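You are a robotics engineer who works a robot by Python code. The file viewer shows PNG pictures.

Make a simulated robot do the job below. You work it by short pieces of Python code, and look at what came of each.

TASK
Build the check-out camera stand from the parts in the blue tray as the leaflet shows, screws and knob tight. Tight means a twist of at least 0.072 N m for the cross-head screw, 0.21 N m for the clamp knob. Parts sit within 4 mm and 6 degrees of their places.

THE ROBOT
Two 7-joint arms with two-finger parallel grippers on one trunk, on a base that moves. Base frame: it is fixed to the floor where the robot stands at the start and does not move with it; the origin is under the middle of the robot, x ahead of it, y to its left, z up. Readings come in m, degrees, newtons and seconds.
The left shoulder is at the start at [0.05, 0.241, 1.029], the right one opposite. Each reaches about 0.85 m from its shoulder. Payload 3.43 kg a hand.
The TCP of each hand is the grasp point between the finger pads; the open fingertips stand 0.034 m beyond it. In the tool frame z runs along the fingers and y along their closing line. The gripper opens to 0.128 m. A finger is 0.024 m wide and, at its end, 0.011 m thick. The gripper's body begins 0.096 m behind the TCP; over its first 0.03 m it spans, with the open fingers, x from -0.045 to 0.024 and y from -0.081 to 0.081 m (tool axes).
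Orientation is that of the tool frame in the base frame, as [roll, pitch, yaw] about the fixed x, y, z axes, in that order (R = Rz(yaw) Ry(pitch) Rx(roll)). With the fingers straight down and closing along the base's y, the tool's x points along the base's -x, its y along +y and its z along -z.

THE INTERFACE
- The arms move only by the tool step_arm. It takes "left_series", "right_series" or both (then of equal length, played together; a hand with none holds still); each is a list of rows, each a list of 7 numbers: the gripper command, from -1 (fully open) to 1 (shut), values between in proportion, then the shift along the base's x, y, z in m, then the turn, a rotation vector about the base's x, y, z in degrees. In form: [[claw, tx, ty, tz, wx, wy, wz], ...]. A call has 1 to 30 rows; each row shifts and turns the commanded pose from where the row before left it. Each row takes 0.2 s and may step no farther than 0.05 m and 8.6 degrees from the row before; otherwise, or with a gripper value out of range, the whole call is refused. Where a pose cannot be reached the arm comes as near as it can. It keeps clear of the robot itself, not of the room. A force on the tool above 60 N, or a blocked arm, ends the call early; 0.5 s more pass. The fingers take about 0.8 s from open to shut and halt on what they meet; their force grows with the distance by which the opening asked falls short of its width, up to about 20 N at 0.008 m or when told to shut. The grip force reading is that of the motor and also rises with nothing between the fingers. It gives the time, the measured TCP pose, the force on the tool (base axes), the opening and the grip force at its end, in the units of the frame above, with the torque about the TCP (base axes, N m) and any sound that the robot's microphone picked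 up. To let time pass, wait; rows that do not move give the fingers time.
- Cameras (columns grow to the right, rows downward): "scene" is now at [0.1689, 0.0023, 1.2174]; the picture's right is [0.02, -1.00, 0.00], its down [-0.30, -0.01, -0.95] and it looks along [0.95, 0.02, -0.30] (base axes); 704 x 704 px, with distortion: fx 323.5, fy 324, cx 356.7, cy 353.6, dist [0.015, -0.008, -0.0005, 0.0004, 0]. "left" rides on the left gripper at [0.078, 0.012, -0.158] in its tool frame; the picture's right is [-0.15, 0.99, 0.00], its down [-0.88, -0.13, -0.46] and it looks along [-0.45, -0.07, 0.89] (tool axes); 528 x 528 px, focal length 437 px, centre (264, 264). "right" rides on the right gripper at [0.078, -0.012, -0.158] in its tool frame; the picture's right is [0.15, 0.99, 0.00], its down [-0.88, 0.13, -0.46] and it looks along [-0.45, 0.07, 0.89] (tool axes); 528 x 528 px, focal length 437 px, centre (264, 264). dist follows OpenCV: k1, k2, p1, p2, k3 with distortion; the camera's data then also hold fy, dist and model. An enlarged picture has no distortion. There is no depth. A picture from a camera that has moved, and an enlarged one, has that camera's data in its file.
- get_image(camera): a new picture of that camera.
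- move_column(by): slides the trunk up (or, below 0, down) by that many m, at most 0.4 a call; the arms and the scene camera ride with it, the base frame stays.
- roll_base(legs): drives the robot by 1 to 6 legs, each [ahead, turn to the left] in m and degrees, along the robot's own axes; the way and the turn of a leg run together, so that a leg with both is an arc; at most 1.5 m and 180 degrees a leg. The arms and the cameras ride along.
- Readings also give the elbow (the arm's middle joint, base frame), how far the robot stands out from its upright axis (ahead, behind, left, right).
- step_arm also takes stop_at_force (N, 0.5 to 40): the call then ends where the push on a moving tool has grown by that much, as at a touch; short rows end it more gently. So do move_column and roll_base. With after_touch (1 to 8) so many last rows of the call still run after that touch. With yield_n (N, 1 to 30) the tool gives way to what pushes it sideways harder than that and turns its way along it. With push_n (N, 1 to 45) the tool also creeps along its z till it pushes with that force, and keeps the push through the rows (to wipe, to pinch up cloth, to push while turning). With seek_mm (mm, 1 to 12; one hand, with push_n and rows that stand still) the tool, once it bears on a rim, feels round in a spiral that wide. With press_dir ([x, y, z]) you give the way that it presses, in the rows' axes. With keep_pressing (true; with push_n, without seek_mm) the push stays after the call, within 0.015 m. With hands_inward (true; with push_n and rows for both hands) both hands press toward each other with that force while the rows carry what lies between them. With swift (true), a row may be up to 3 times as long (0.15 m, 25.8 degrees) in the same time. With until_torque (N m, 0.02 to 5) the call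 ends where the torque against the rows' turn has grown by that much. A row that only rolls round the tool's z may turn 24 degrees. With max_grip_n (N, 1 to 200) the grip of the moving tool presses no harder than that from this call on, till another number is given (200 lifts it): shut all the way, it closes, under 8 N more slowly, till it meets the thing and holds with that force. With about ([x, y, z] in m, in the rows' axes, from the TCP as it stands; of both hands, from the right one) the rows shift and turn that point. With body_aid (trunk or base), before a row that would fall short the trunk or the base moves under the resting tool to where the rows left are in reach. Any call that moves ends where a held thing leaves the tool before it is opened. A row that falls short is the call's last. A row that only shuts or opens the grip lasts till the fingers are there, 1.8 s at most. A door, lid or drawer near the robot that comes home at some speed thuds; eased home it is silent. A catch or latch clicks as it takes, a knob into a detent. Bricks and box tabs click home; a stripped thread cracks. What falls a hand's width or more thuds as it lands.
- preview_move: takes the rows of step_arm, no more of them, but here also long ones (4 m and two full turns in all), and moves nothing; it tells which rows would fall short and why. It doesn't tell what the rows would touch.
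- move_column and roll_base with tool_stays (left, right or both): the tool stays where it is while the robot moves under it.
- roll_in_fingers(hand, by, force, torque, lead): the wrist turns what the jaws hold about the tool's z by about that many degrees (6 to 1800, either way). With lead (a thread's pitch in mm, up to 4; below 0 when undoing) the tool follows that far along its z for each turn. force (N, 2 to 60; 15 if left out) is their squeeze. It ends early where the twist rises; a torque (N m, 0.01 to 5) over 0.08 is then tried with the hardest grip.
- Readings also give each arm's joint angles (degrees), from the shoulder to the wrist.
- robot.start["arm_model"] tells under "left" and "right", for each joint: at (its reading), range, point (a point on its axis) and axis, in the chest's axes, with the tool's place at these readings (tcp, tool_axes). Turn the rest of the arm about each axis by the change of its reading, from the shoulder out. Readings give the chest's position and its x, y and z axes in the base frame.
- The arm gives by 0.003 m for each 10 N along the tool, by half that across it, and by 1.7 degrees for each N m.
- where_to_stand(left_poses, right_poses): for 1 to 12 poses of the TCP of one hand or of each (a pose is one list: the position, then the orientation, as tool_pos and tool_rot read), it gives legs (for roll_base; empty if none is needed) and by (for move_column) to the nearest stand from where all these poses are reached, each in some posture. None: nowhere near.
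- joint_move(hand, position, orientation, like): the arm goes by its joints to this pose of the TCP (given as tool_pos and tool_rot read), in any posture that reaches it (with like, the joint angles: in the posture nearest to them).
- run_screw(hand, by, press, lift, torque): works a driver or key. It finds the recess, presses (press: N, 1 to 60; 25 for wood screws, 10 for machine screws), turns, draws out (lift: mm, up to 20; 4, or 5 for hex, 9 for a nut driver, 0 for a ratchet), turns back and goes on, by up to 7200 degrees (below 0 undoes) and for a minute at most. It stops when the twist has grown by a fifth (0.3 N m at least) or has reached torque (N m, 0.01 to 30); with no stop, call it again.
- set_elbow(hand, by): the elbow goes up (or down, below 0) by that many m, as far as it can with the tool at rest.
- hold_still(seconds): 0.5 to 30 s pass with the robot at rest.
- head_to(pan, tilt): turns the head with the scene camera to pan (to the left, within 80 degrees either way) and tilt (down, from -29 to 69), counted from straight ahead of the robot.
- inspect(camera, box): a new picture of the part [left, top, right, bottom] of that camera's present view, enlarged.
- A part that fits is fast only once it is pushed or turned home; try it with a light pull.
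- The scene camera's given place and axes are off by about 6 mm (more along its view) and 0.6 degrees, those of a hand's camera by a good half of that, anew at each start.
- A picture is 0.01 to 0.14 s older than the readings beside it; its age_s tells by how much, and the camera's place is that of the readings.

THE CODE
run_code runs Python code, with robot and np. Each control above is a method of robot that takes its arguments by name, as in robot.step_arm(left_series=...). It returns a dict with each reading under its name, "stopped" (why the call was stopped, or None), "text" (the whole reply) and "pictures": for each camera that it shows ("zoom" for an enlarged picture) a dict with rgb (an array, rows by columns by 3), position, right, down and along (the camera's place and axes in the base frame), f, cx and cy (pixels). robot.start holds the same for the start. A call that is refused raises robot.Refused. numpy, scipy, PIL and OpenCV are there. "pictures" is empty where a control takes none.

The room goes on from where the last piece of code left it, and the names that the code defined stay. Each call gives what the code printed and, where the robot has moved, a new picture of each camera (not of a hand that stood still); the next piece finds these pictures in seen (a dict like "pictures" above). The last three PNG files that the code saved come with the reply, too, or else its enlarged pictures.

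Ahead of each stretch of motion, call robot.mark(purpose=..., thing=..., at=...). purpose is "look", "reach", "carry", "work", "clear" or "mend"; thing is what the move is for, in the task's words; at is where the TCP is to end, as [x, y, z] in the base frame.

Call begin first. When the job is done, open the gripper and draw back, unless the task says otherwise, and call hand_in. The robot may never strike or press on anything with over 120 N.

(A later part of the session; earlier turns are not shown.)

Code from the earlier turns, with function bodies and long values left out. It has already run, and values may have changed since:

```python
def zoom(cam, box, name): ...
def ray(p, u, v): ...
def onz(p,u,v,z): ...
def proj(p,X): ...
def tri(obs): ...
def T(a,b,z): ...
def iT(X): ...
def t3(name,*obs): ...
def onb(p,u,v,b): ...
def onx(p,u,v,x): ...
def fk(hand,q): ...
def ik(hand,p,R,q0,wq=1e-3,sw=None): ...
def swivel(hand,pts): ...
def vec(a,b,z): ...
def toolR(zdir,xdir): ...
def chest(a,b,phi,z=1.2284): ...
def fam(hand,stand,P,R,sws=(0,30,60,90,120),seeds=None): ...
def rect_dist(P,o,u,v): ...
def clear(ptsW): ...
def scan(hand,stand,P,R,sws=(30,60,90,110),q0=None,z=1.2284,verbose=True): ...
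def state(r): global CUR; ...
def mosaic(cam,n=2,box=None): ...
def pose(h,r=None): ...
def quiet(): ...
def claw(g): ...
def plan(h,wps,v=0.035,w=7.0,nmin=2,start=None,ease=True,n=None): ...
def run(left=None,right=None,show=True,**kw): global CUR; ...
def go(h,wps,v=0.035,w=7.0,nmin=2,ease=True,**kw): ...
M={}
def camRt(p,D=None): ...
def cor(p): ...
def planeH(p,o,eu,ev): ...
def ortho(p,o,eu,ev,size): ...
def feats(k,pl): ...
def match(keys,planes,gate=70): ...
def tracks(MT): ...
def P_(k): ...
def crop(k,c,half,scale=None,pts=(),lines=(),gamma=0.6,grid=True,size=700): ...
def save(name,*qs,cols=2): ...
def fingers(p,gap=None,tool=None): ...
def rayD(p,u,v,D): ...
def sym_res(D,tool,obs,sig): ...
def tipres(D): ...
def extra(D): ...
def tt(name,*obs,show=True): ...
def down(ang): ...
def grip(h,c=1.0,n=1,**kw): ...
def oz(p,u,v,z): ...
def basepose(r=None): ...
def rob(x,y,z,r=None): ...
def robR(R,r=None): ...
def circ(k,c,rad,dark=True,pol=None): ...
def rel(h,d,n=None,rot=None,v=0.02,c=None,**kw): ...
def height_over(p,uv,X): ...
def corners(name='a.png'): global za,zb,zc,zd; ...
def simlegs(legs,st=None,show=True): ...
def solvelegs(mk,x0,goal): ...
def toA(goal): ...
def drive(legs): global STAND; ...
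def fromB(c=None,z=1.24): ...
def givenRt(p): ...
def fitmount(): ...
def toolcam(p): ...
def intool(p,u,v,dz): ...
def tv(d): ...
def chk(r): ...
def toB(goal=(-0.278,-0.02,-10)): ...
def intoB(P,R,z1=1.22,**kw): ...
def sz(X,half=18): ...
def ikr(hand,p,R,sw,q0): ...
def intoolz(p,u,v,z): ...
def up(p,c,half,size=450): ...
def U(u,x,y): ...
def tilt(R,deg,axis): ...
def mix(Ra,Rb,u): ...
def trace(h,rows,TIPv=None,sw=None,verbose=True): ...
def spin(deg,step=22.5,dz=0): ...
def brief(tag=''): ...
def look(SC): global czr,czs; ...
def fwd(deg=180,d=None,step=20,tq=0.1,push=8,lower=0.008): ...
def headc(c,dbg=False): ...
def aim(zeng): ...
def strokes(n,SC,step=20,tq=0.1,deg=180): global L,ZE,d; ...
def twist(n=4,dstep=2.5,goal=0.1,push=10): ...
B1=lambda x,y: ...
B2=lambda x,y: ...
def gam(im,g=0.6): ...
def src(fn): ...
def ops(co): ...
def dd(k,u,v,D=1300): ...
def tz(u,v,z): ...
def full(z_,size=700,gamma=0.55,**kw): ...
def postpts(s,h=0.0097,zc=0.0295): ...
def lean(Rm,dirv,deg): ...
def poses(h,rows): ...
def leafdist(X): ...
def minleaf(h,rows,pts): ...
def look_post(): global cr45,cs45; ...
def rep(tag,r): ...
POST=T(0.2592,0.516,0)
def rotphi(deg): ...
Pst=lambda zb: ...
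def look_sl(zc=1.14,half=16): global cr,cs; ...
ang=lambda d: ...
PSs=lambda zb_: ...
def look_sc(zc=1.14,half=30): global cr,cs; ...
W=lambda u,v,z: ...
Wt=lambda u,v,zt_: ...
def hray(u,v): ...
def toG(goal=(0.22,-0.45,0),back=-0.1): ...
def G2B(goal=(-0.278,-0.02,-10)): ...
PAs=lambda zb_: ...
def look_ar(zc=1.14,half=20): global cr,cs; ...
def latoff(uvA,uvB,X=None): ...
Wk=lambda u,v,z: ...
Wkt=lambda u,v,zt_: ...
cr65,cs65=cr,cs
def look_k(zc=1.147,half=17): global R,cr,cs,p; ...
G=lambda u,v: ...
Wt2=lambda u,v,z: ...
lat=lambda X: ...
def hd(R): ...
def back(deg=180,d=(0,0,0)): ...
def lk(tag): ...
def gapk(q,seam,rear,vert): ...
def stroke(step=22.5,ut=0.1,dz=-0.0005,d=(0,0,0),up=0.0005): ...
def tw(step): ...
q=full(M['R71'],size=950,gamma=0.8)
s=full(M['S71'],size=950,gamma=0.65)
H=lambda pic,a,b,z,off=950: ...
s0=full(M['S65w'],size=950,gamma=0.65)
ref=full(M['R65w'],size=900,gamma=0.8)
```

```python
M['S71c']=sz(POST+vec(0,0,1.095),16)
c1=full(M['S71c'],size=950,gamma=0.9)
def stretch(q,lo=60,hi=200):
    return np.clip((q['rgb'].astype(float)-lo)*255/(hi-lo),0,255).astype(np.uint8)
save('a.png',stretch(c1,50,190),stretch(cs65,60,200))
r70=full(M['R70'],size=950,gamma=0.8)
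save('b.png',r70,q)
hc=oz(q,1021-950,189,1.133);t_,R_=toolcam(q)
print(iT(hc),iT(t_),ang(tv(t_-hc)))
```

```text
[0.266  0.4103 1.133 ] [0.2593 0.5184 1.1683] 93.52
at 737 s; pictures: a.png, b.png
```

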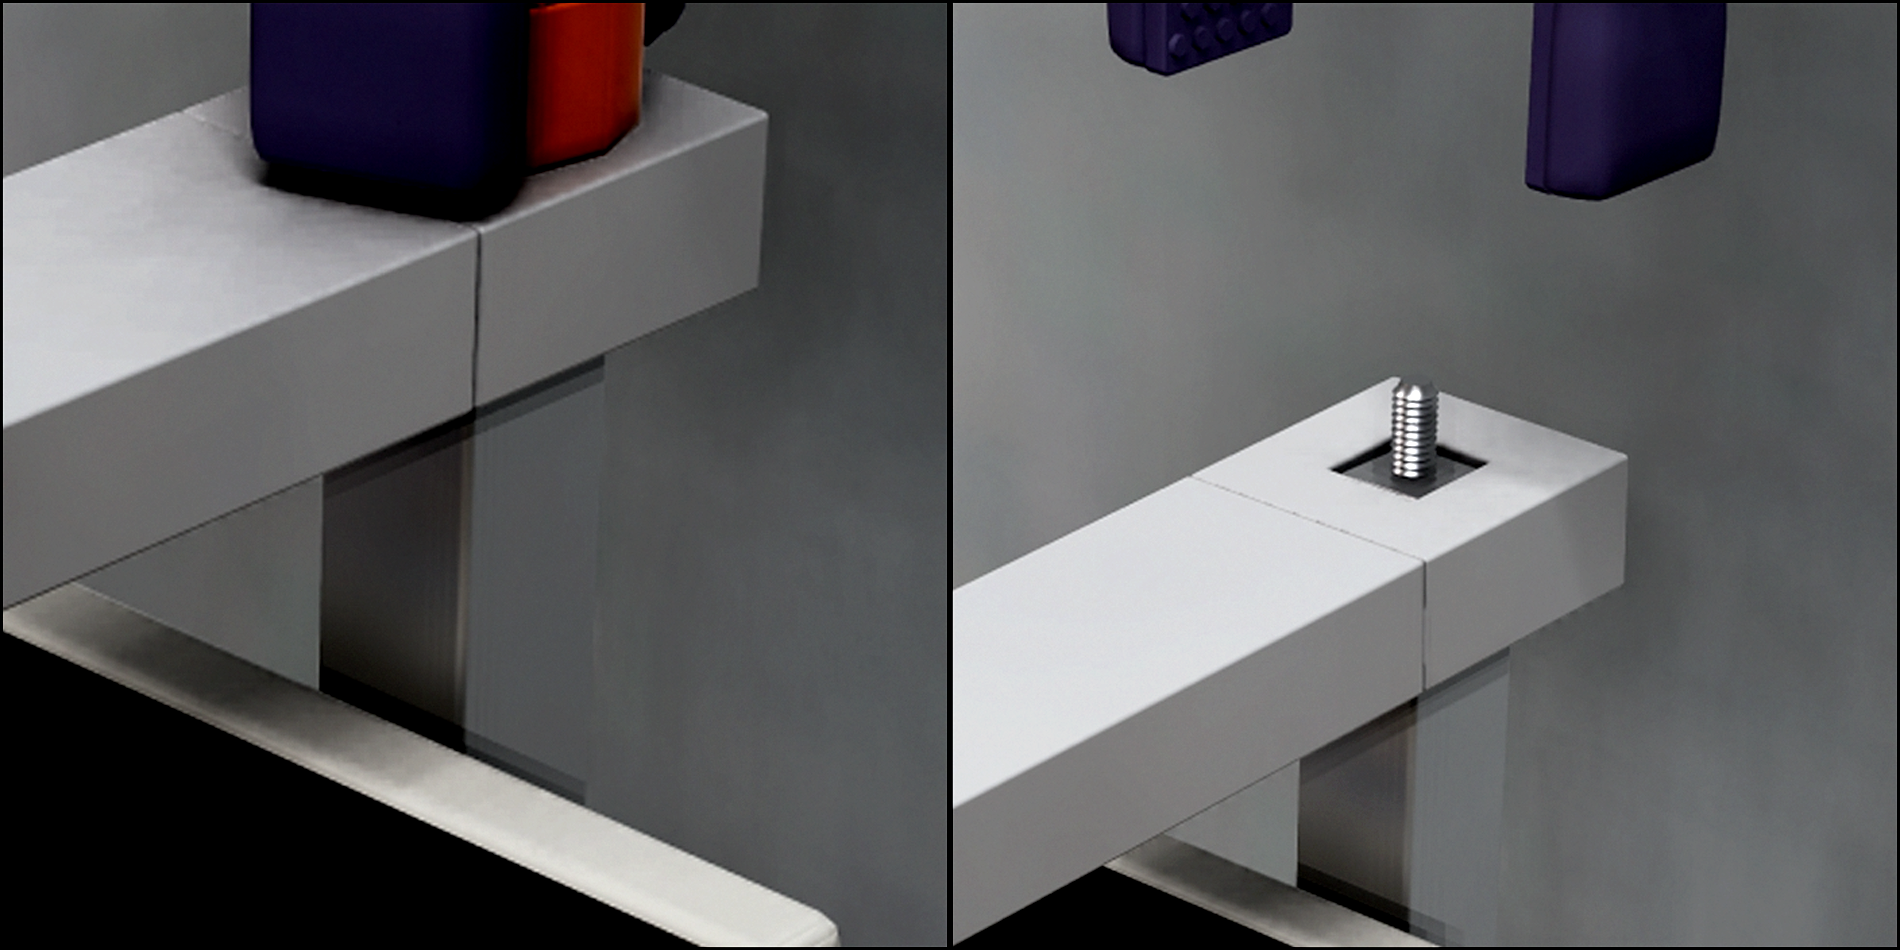

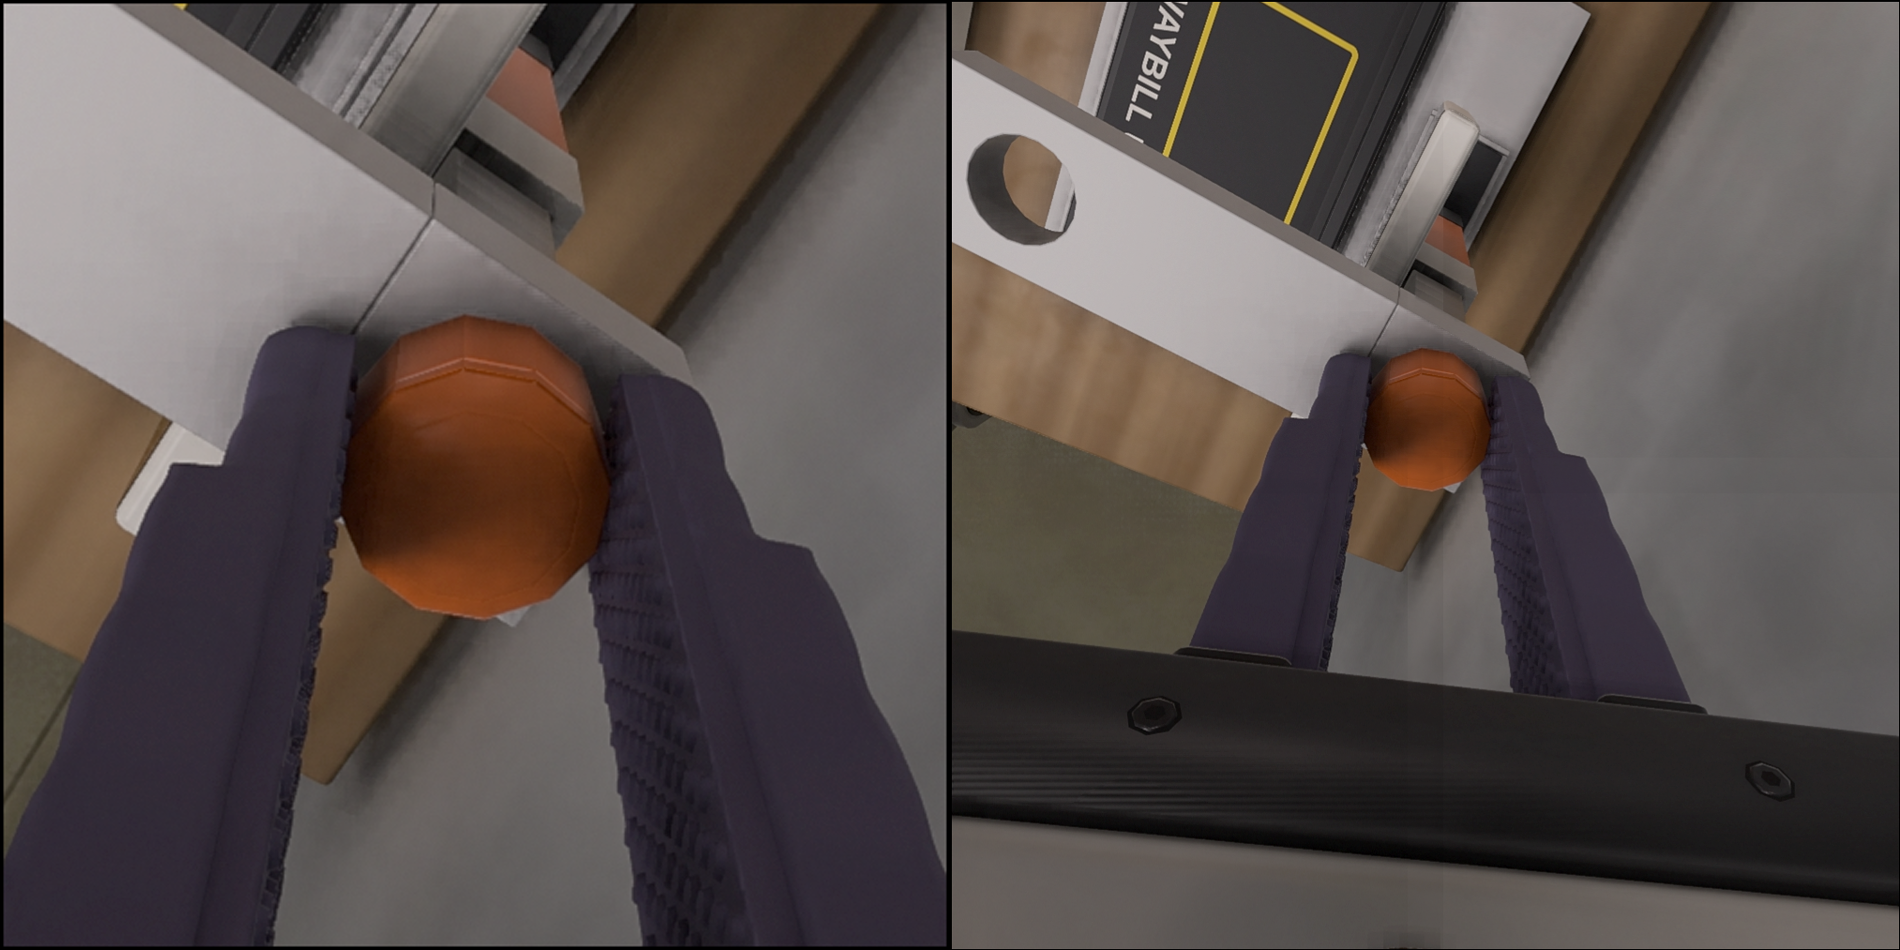

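```python
print('R70 (before pop): near top edge',H(r70,(97,5),(432,219),1.131,0),'far edge',H(r70,(5,320),(224,450),1.131,0),'tool',hd(toolcam(r70)[1]))
im=mosaic('right',1,[150,120,380,350]);r71=full(im,size=950,gamma=0.8);print('tool now',hd(toolcam(r71)[1]))
save('a.png',r70,r71)
```

```text
R70 (before pop): near top edge 89.49 far edge 90.3 tool 65.03204463766875
tool now 72.36271291124251
at 737 s; pictures: a.png
```

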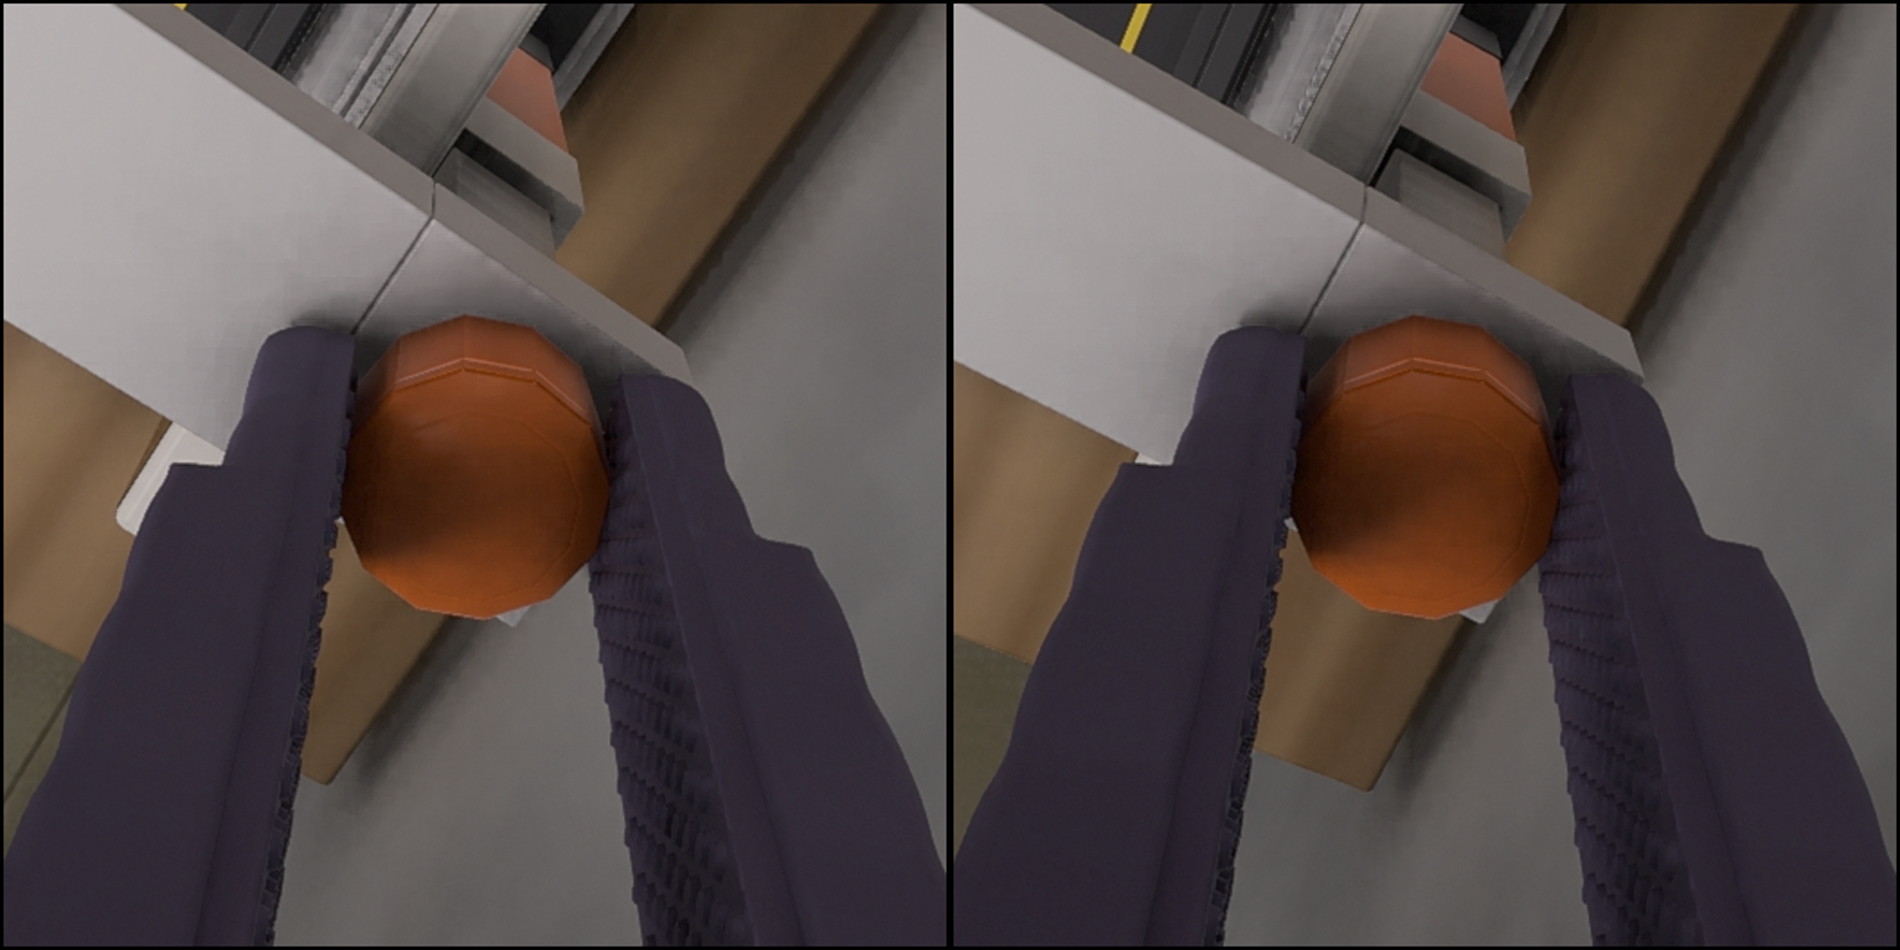

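```python
p,R=pose('right')
robot.mark(purpose='mend',thing='post',at=[float(x) for x in p+[0,0,-0.003]])
r=run(right=[[1,0,0,0,0,0,1.8],[1,0,0,0,0,0,1.8],[1,0,0,0,0,0,0]],show=False);rep('untwist',r)
def armhead(z=1.131):
    q=full(mosaic('right',1,[0,0,380,380]),size=950,gamma=0.8);return q
qa=armhead()
r=run(right=[[1,0,0,0,0,0,0]]*8,push_n=18,keep_pressing=True,show=False);rep('press',r);print(hd(pose('right')[1]))
qb=armhead()
save('a.png',qa,qb)
```

```text
untwist [0.2591 0.5171 1.1682] F [-0.1 -0.2  0.6] Fnow [-0.1 -0.2  0.6] Tq [0.0, 0.02, -0.03] gap 0.0306 [] None
press [0.2578 0.5145 1.1671] F [ 0.1  0.6 14.7] Fnow [-0.1 -0.  18.2] Tq [-0.18, -0.06, -0.08] gap 0.0306 [] None
68.90000000000003
at 740 s; pictures: scene, right, a.png
```

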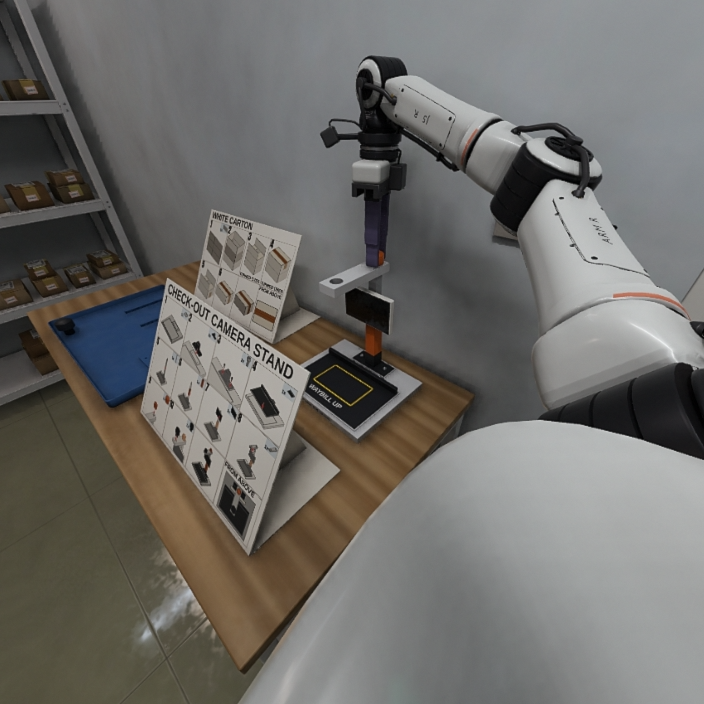

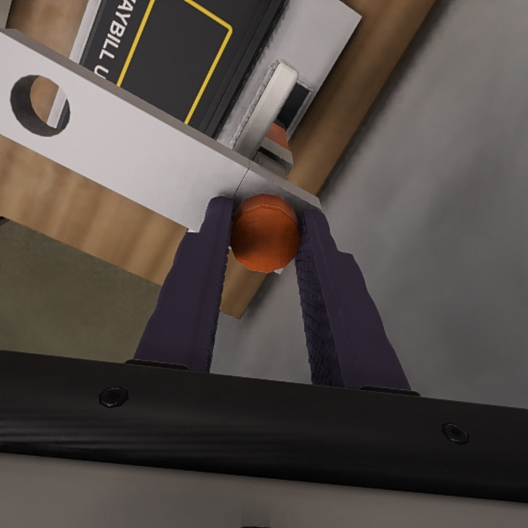

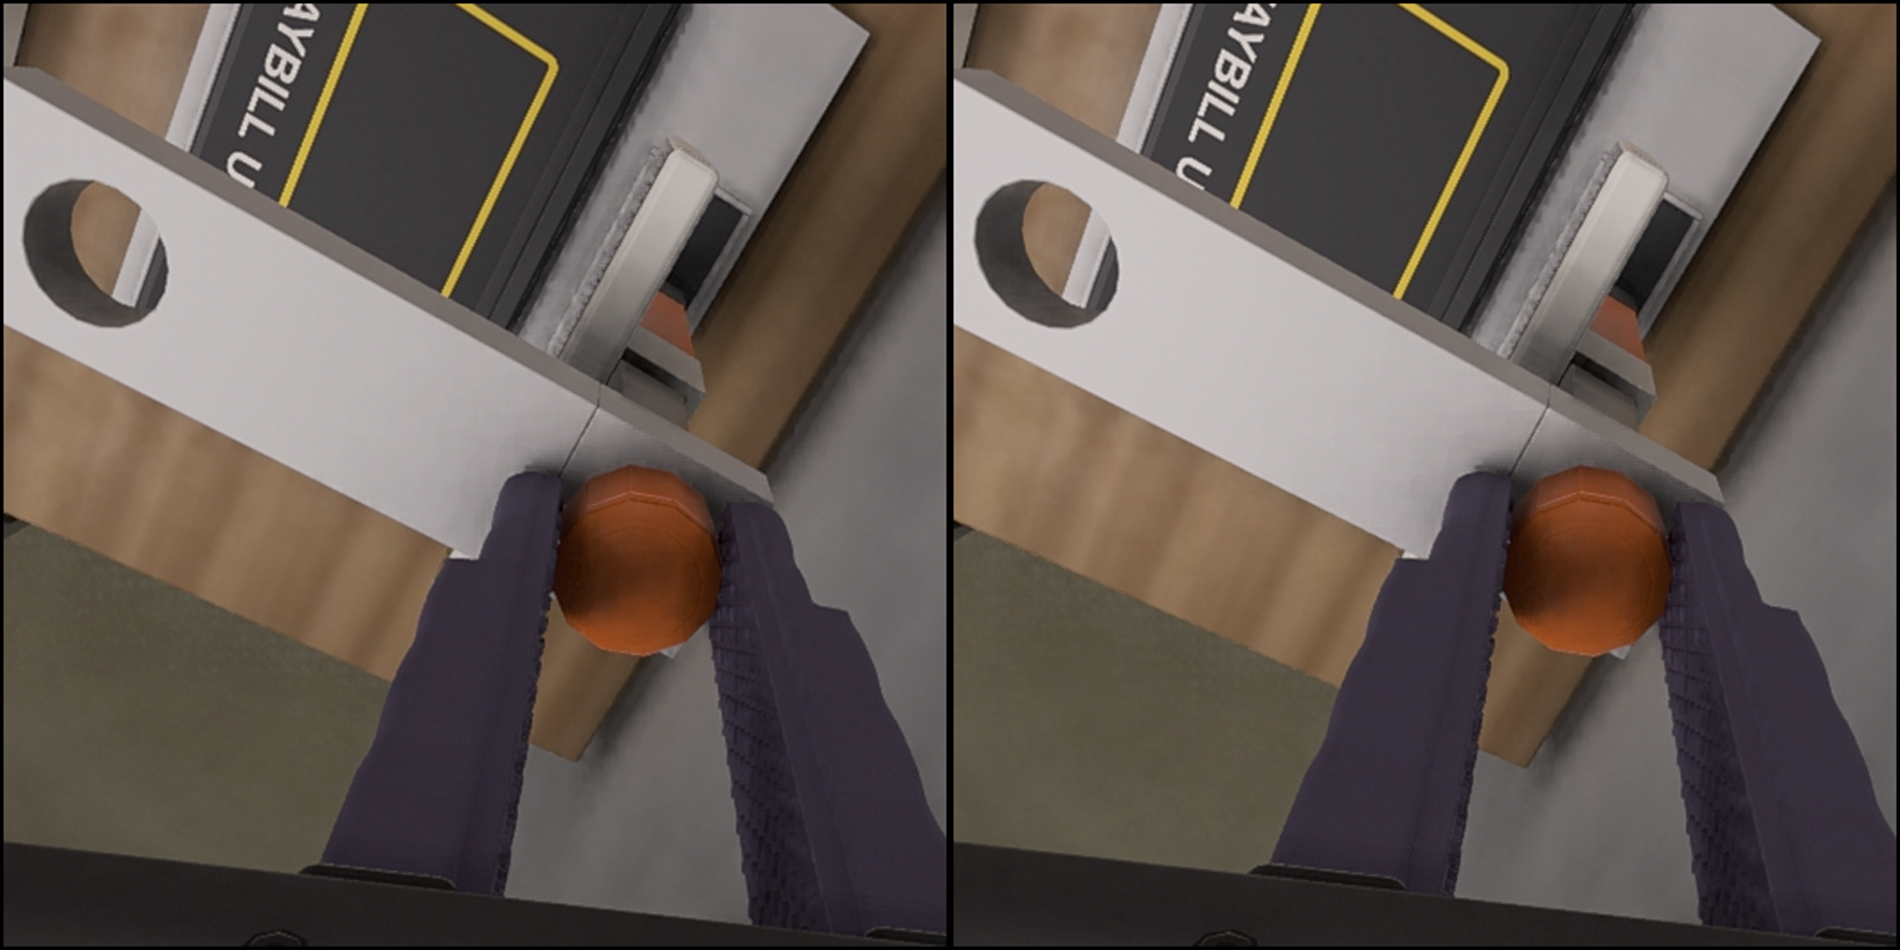

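```python
for dz in (0.003,0.002,0.002):
    r=run(right=[[1,0,0,dz,0,0,0],[1,0,0,0,0,0,0],[1,0,0,0,0,0,0]],show=False);rep('up',r)
    if r['right_mean force'][2]<1.0: break
```

```text
up [0.2578 0.5145 1.1672] F [ 0.7  0.7 12.1] Fnow [-0.4  0.1 13.1] Tq [-0.08, -0.14, 0.0] gap 0.0306 [] None
up [0.2597 0.5159 1.1667] F [0.5 0.4 9. ] Fnow [0.3 0.7 8. ] Tq [-0.01, -0.07, -0.03] gap 0.0306 [] None
up [0.2599 0.5168 1.1674] F [-0.2  0.2  4.8] Fnow [-0.6 -0.   4.9] Tq [0.05, -0.03, -0.03] gap 0.0306 [] None
at 742 s; pictures: scene
```

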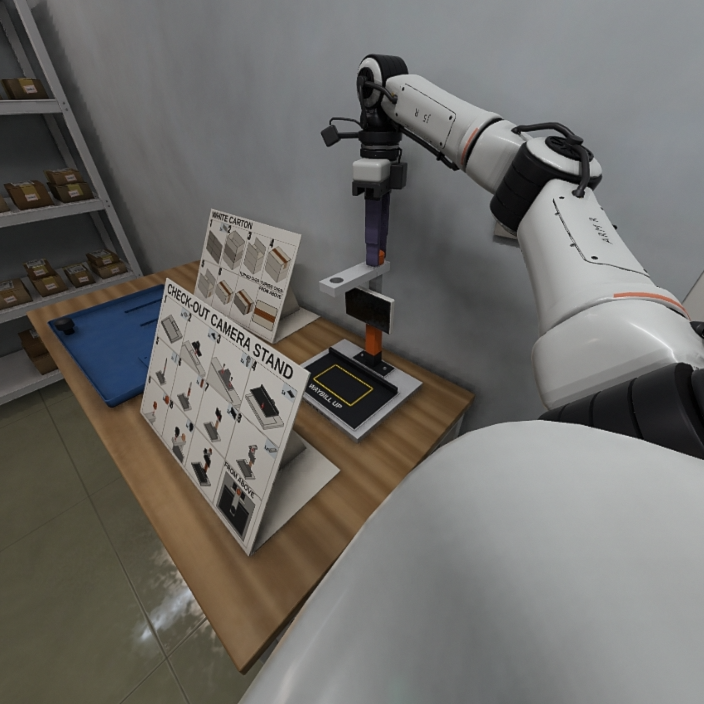

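```python
for dz in (0.0035,0.0012):
    r=run(right=[[1,0,0,dz,0,0,0],[1,0,0,0,0,0,0],[1,0,0,0,0,0,0],[1,0,0,0,0,0,0]],show=False);rep('up',r)
    if r['right_mean force'][2]<-2.8: break
```

```text
up [0.2601 0.5173 1.1668] F [ 0.5 -0.9 -0.2] Fnow [-0.1 -1.1 -0.2] Tq [0.19, 0.01, 0.01] gap 0.0306 [] None
up [0.2594 0.5169 1.1697] F [ 0.  -0.2 -1.6] Fnow [-0.5 -0.7 -1. ] Tq [0.07, -0.08, 0.0] gap 0.0306 [] None
at 744 s; pictures: scene
```

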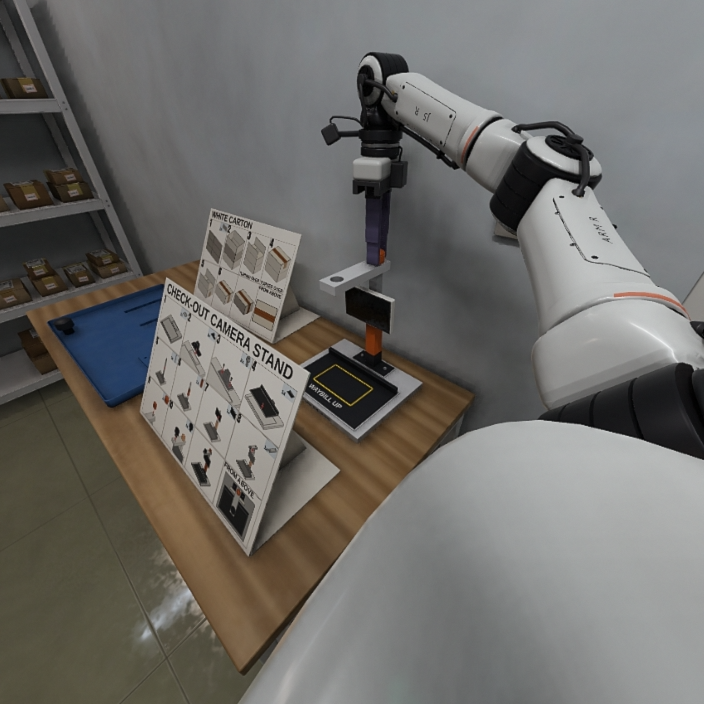

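```python
r=run(right=[[1,0,0,0.002,0,0,0]]*4+[[1,0,0,0,0,0,0]]*2,show=False);rep('lifted',r)
assert r['right_mean force'][2]>-5
r=run(right=[[1,0,0,-0.002,0,0,0]]*3+[[1,0,0,-0.001,0,0,0]]*16,stop_at_force=16,show=False);rep('press',r)
print([l for l in r['text'].split('\n') if 'heard' in l or 'sound' in l])
```

```text
lifted [0.2593 0.5184 1.175 ] F [ 0.3 -1.  -3. ] Fnow [ 0.2 -0.7 -3.2] Tq [0.09, 0.05, -0.03] gap 0.0306 [] None
press [0.2601 0.5166 1.1668] F [-0.4  0.1  0. ] Fnow [-0.4  0.1  0. ] Tq [0.0, -0.15, -0.03] gap 0.0306 [('heard', 'snap')] stopped in row 16 (right hand): the force on the tool changed by as much as was asked; the commanded pose now lies on the row's line, as far along as the tool got
['heard: snap']
at 748 s; pictures: scene
```

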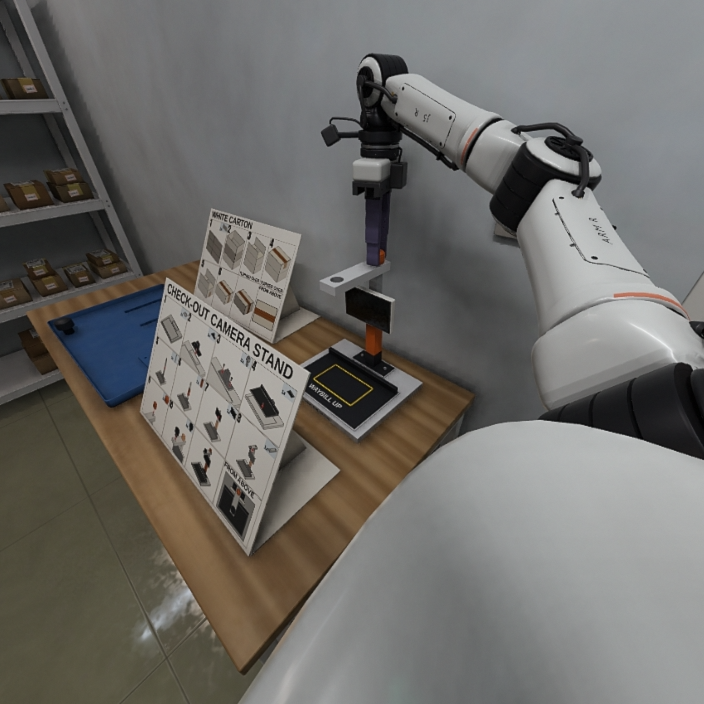

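```python
p,R=pose('right')
robot.mark(purpose='work',thing='clamp knob',at=[float(x) for x in p])
def tw(deg,pre=0,push=6):
    n=int(np.ceil(deg/2.5))
    r=run(right=[[1,0,0,0,0,0,0]]*pre+[[1,0,0,0,0,0,-deg/n]]*n+[[1,0,0,0,0,0,0]],push_n=push,keep_pressing=True,show=False)
    rr=robot.hold_still(seconds=0.5)
    ts=[r['right_wrist_torque'][2],rr['right_wrist_torque'][2]]
    hs=[(k,x[k]) for x in (r,rr) for k in x if 'heard' in k]
    print(deg,'hd',round(hd(pose('right')[1]),1),iT(pose('right')[0]),'Tz',ts,'gap',r['right_finger_gap'],'F',tv(np.array(rr['right_mean force'])).round(1),hs,r['stopped'])
    return np.mean(ts),hs
for i in range(3):
    t,hs=tw(8,pre=3 if i==0 else 0)
    if t>0.28 or hs: break
qb=armhead();save('a.png',qa,qb)
```

```text
8 hd 76.0 [0.2602 0.5162 1.1666] Tz [0.34, 0.3] gap 0.0306 F [1.3 3.1 5.9] [] None
at 751 s; pictures: scene, right, a.png
```

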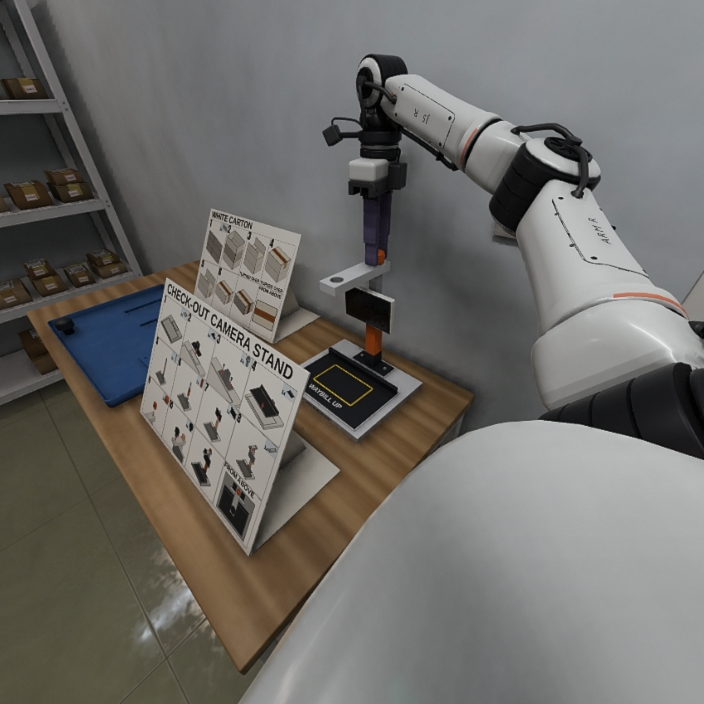

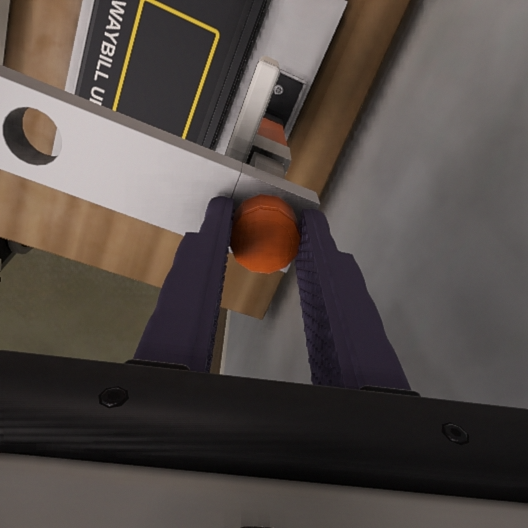

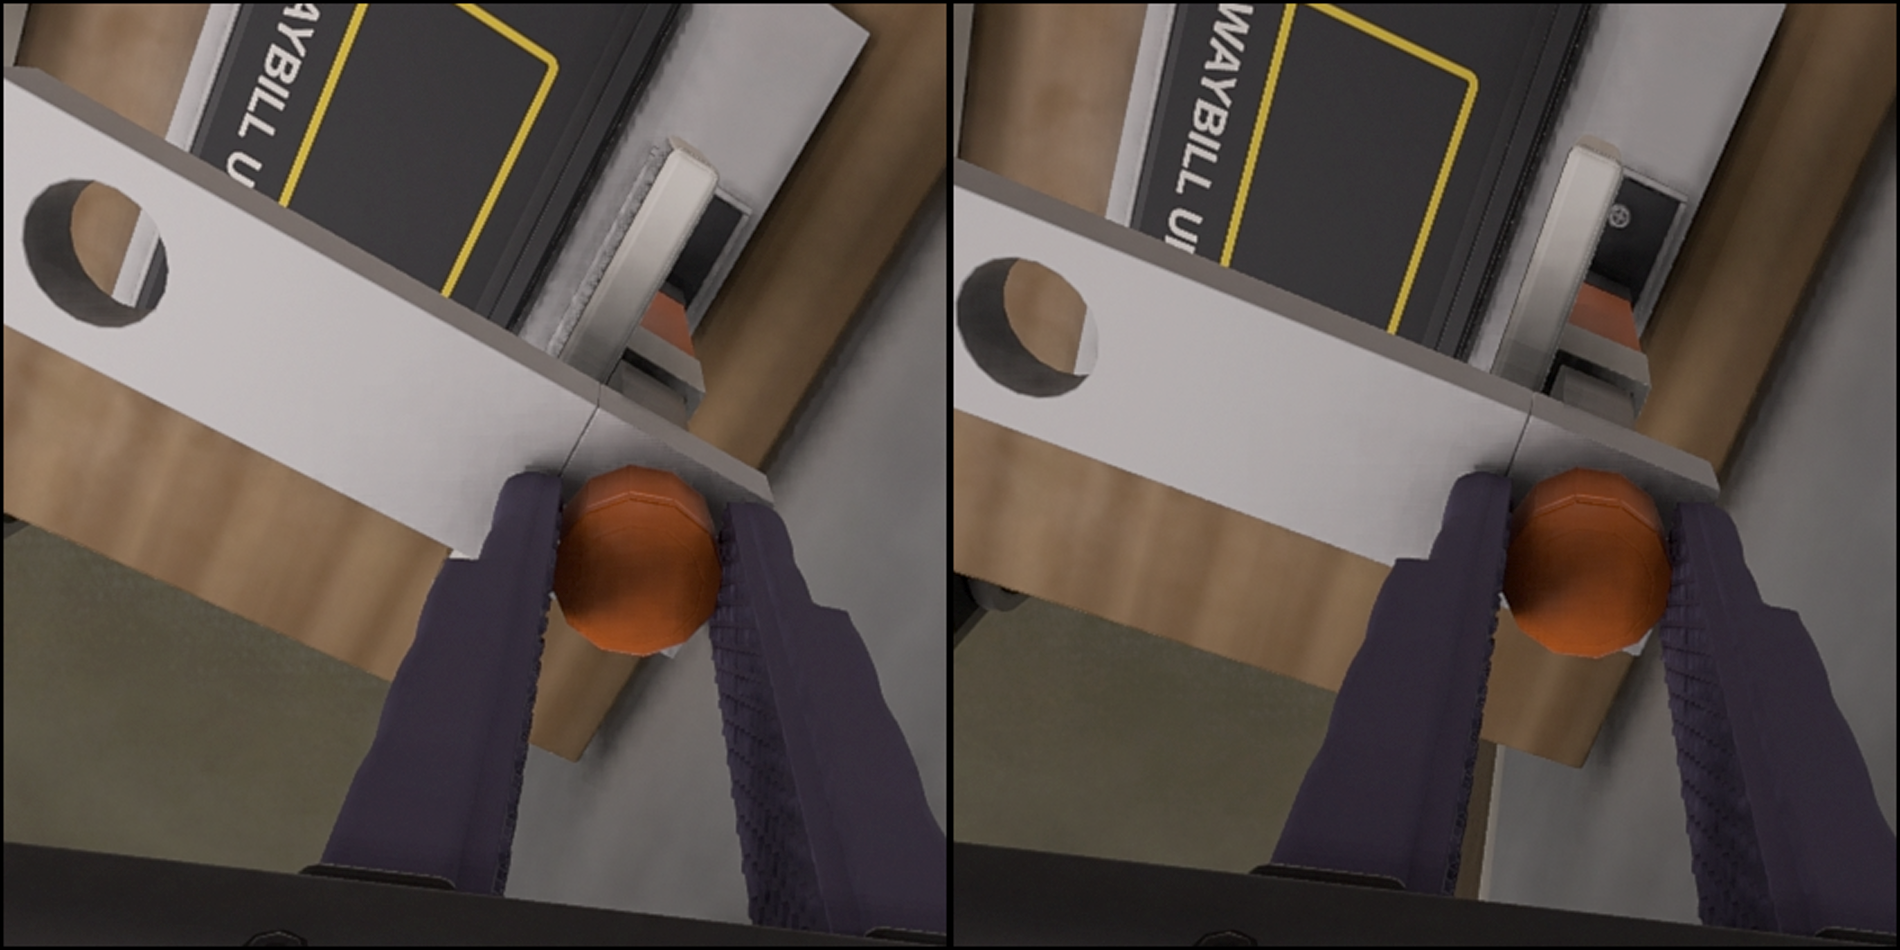

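```python
t,hs=tw(3,push=4)
ts=[robot.hold_still(seconds=0.5) for i in range(2)]
print([x['right_wrist_torque'][2] for x in ts],[x['right_mean force'] for x in ts])
qc=armhead()
print('arm heading prev',H(qb,(955,188),(1530,411),1.131),H(qb,(955,407),(1390,566),1.131))
save('a.png',qb,qc)
```

```text
3 hd 78.8 [0.2602 0.5162 1.1666] Tz [0.42, 0.34] gap 0.0306 F [2.3 3.4 4.6] [] None
[0.3, 0.24] [[4.17, -0.54, 4.8], [4.27, -0.24, 4.65]]
arm heading prev 89.33 90.14
at 753 s; pictures: scene, right, a.png
```

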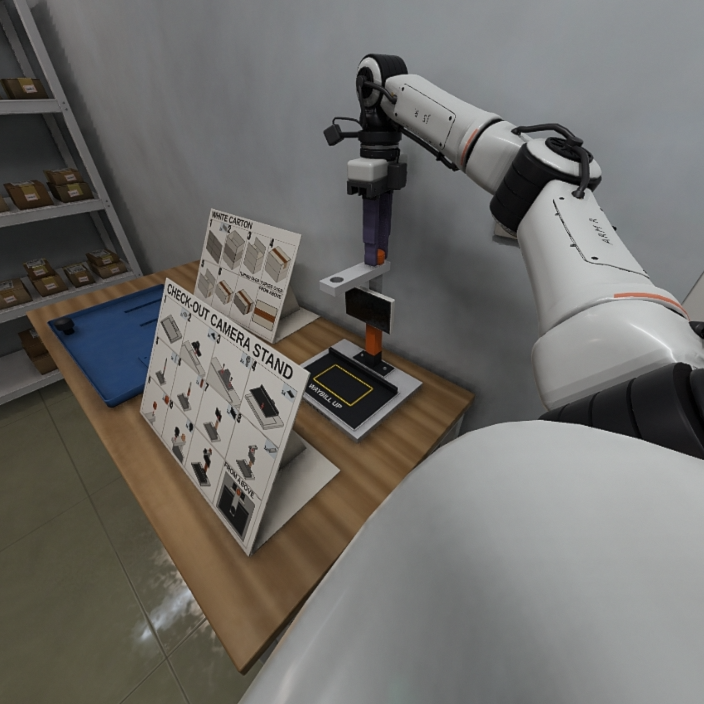

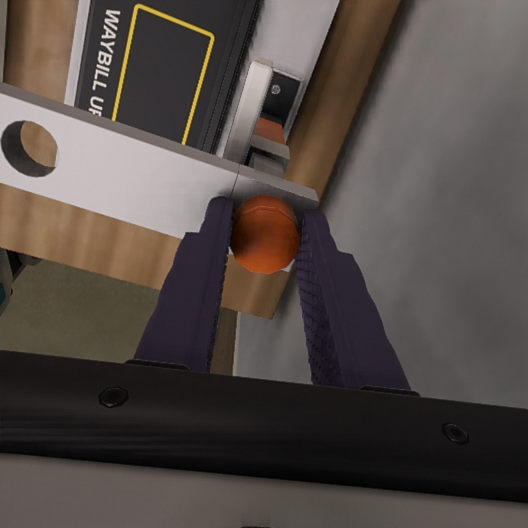

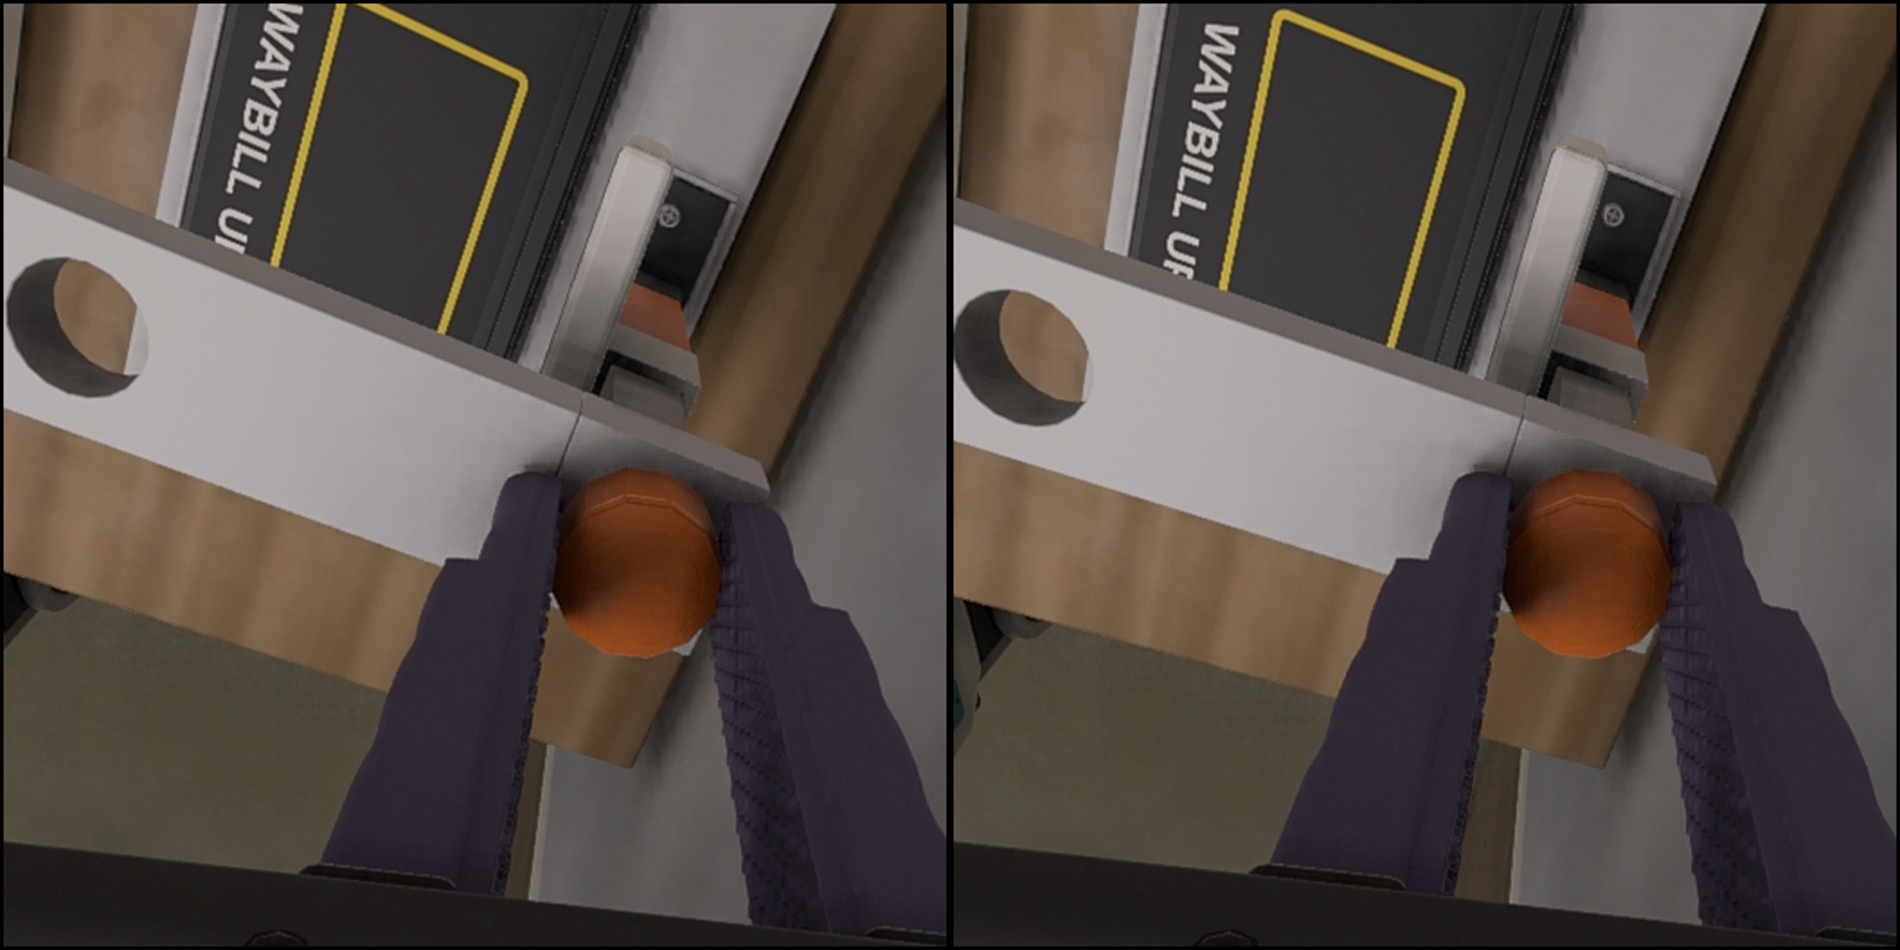

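```python
p,R=pose('right')
robot.mark(purpose='clear',thing='clamp knob',at=[float(x) for x in T(0.25,0.44,1.225)])
r=run(right=[[1,0,0,0.0015,0,0,0.3],[claw(0.046),0,0,0,0,0,0]],show=False);rep('open',r)
p,R=pose('right')
rows=plan('right',[(p+[0,0,0.035],None,claw(0.05)),(T(0.255,0.48,1.225),None,None),(T(0.25,0.42,1.23),down(80),claw(0.056))],v=0.025)
r=chk(run(right=rows,show=False));rep('away',r)
M['R72']=mosaic('right',2); M['S72']=sz(POST+vec(0,-0.03,1.0),80); M['S72b']=sz(POST+vec(0,-0.055,1.125),40)
save('a.png',full(M['S72'],size=950,gamma=0.65),full(M['R72'],size=950,gamma=0.8))
save('b.png',full(M['S72b'],size=1200,gamma=0.7),cols=1)
```

```text
open [0.2602 0.5163 1.1667] F [-1.5 -0.1 -0.1] Fnow [-1.5 -0.1 -0.1] Tq [0.04, -0.01, -0.01] gap 0.0456 [] None
away [0.249  0.4196 1.2307] F [-0.3  0.3 -0.6] Fnow [-0.3  0.3 -0.6] Tq [0.03, 0.02, 0.0] gap 0.0554 [] None
at 756 s; pictures: scene, right, a.png, b.png
```

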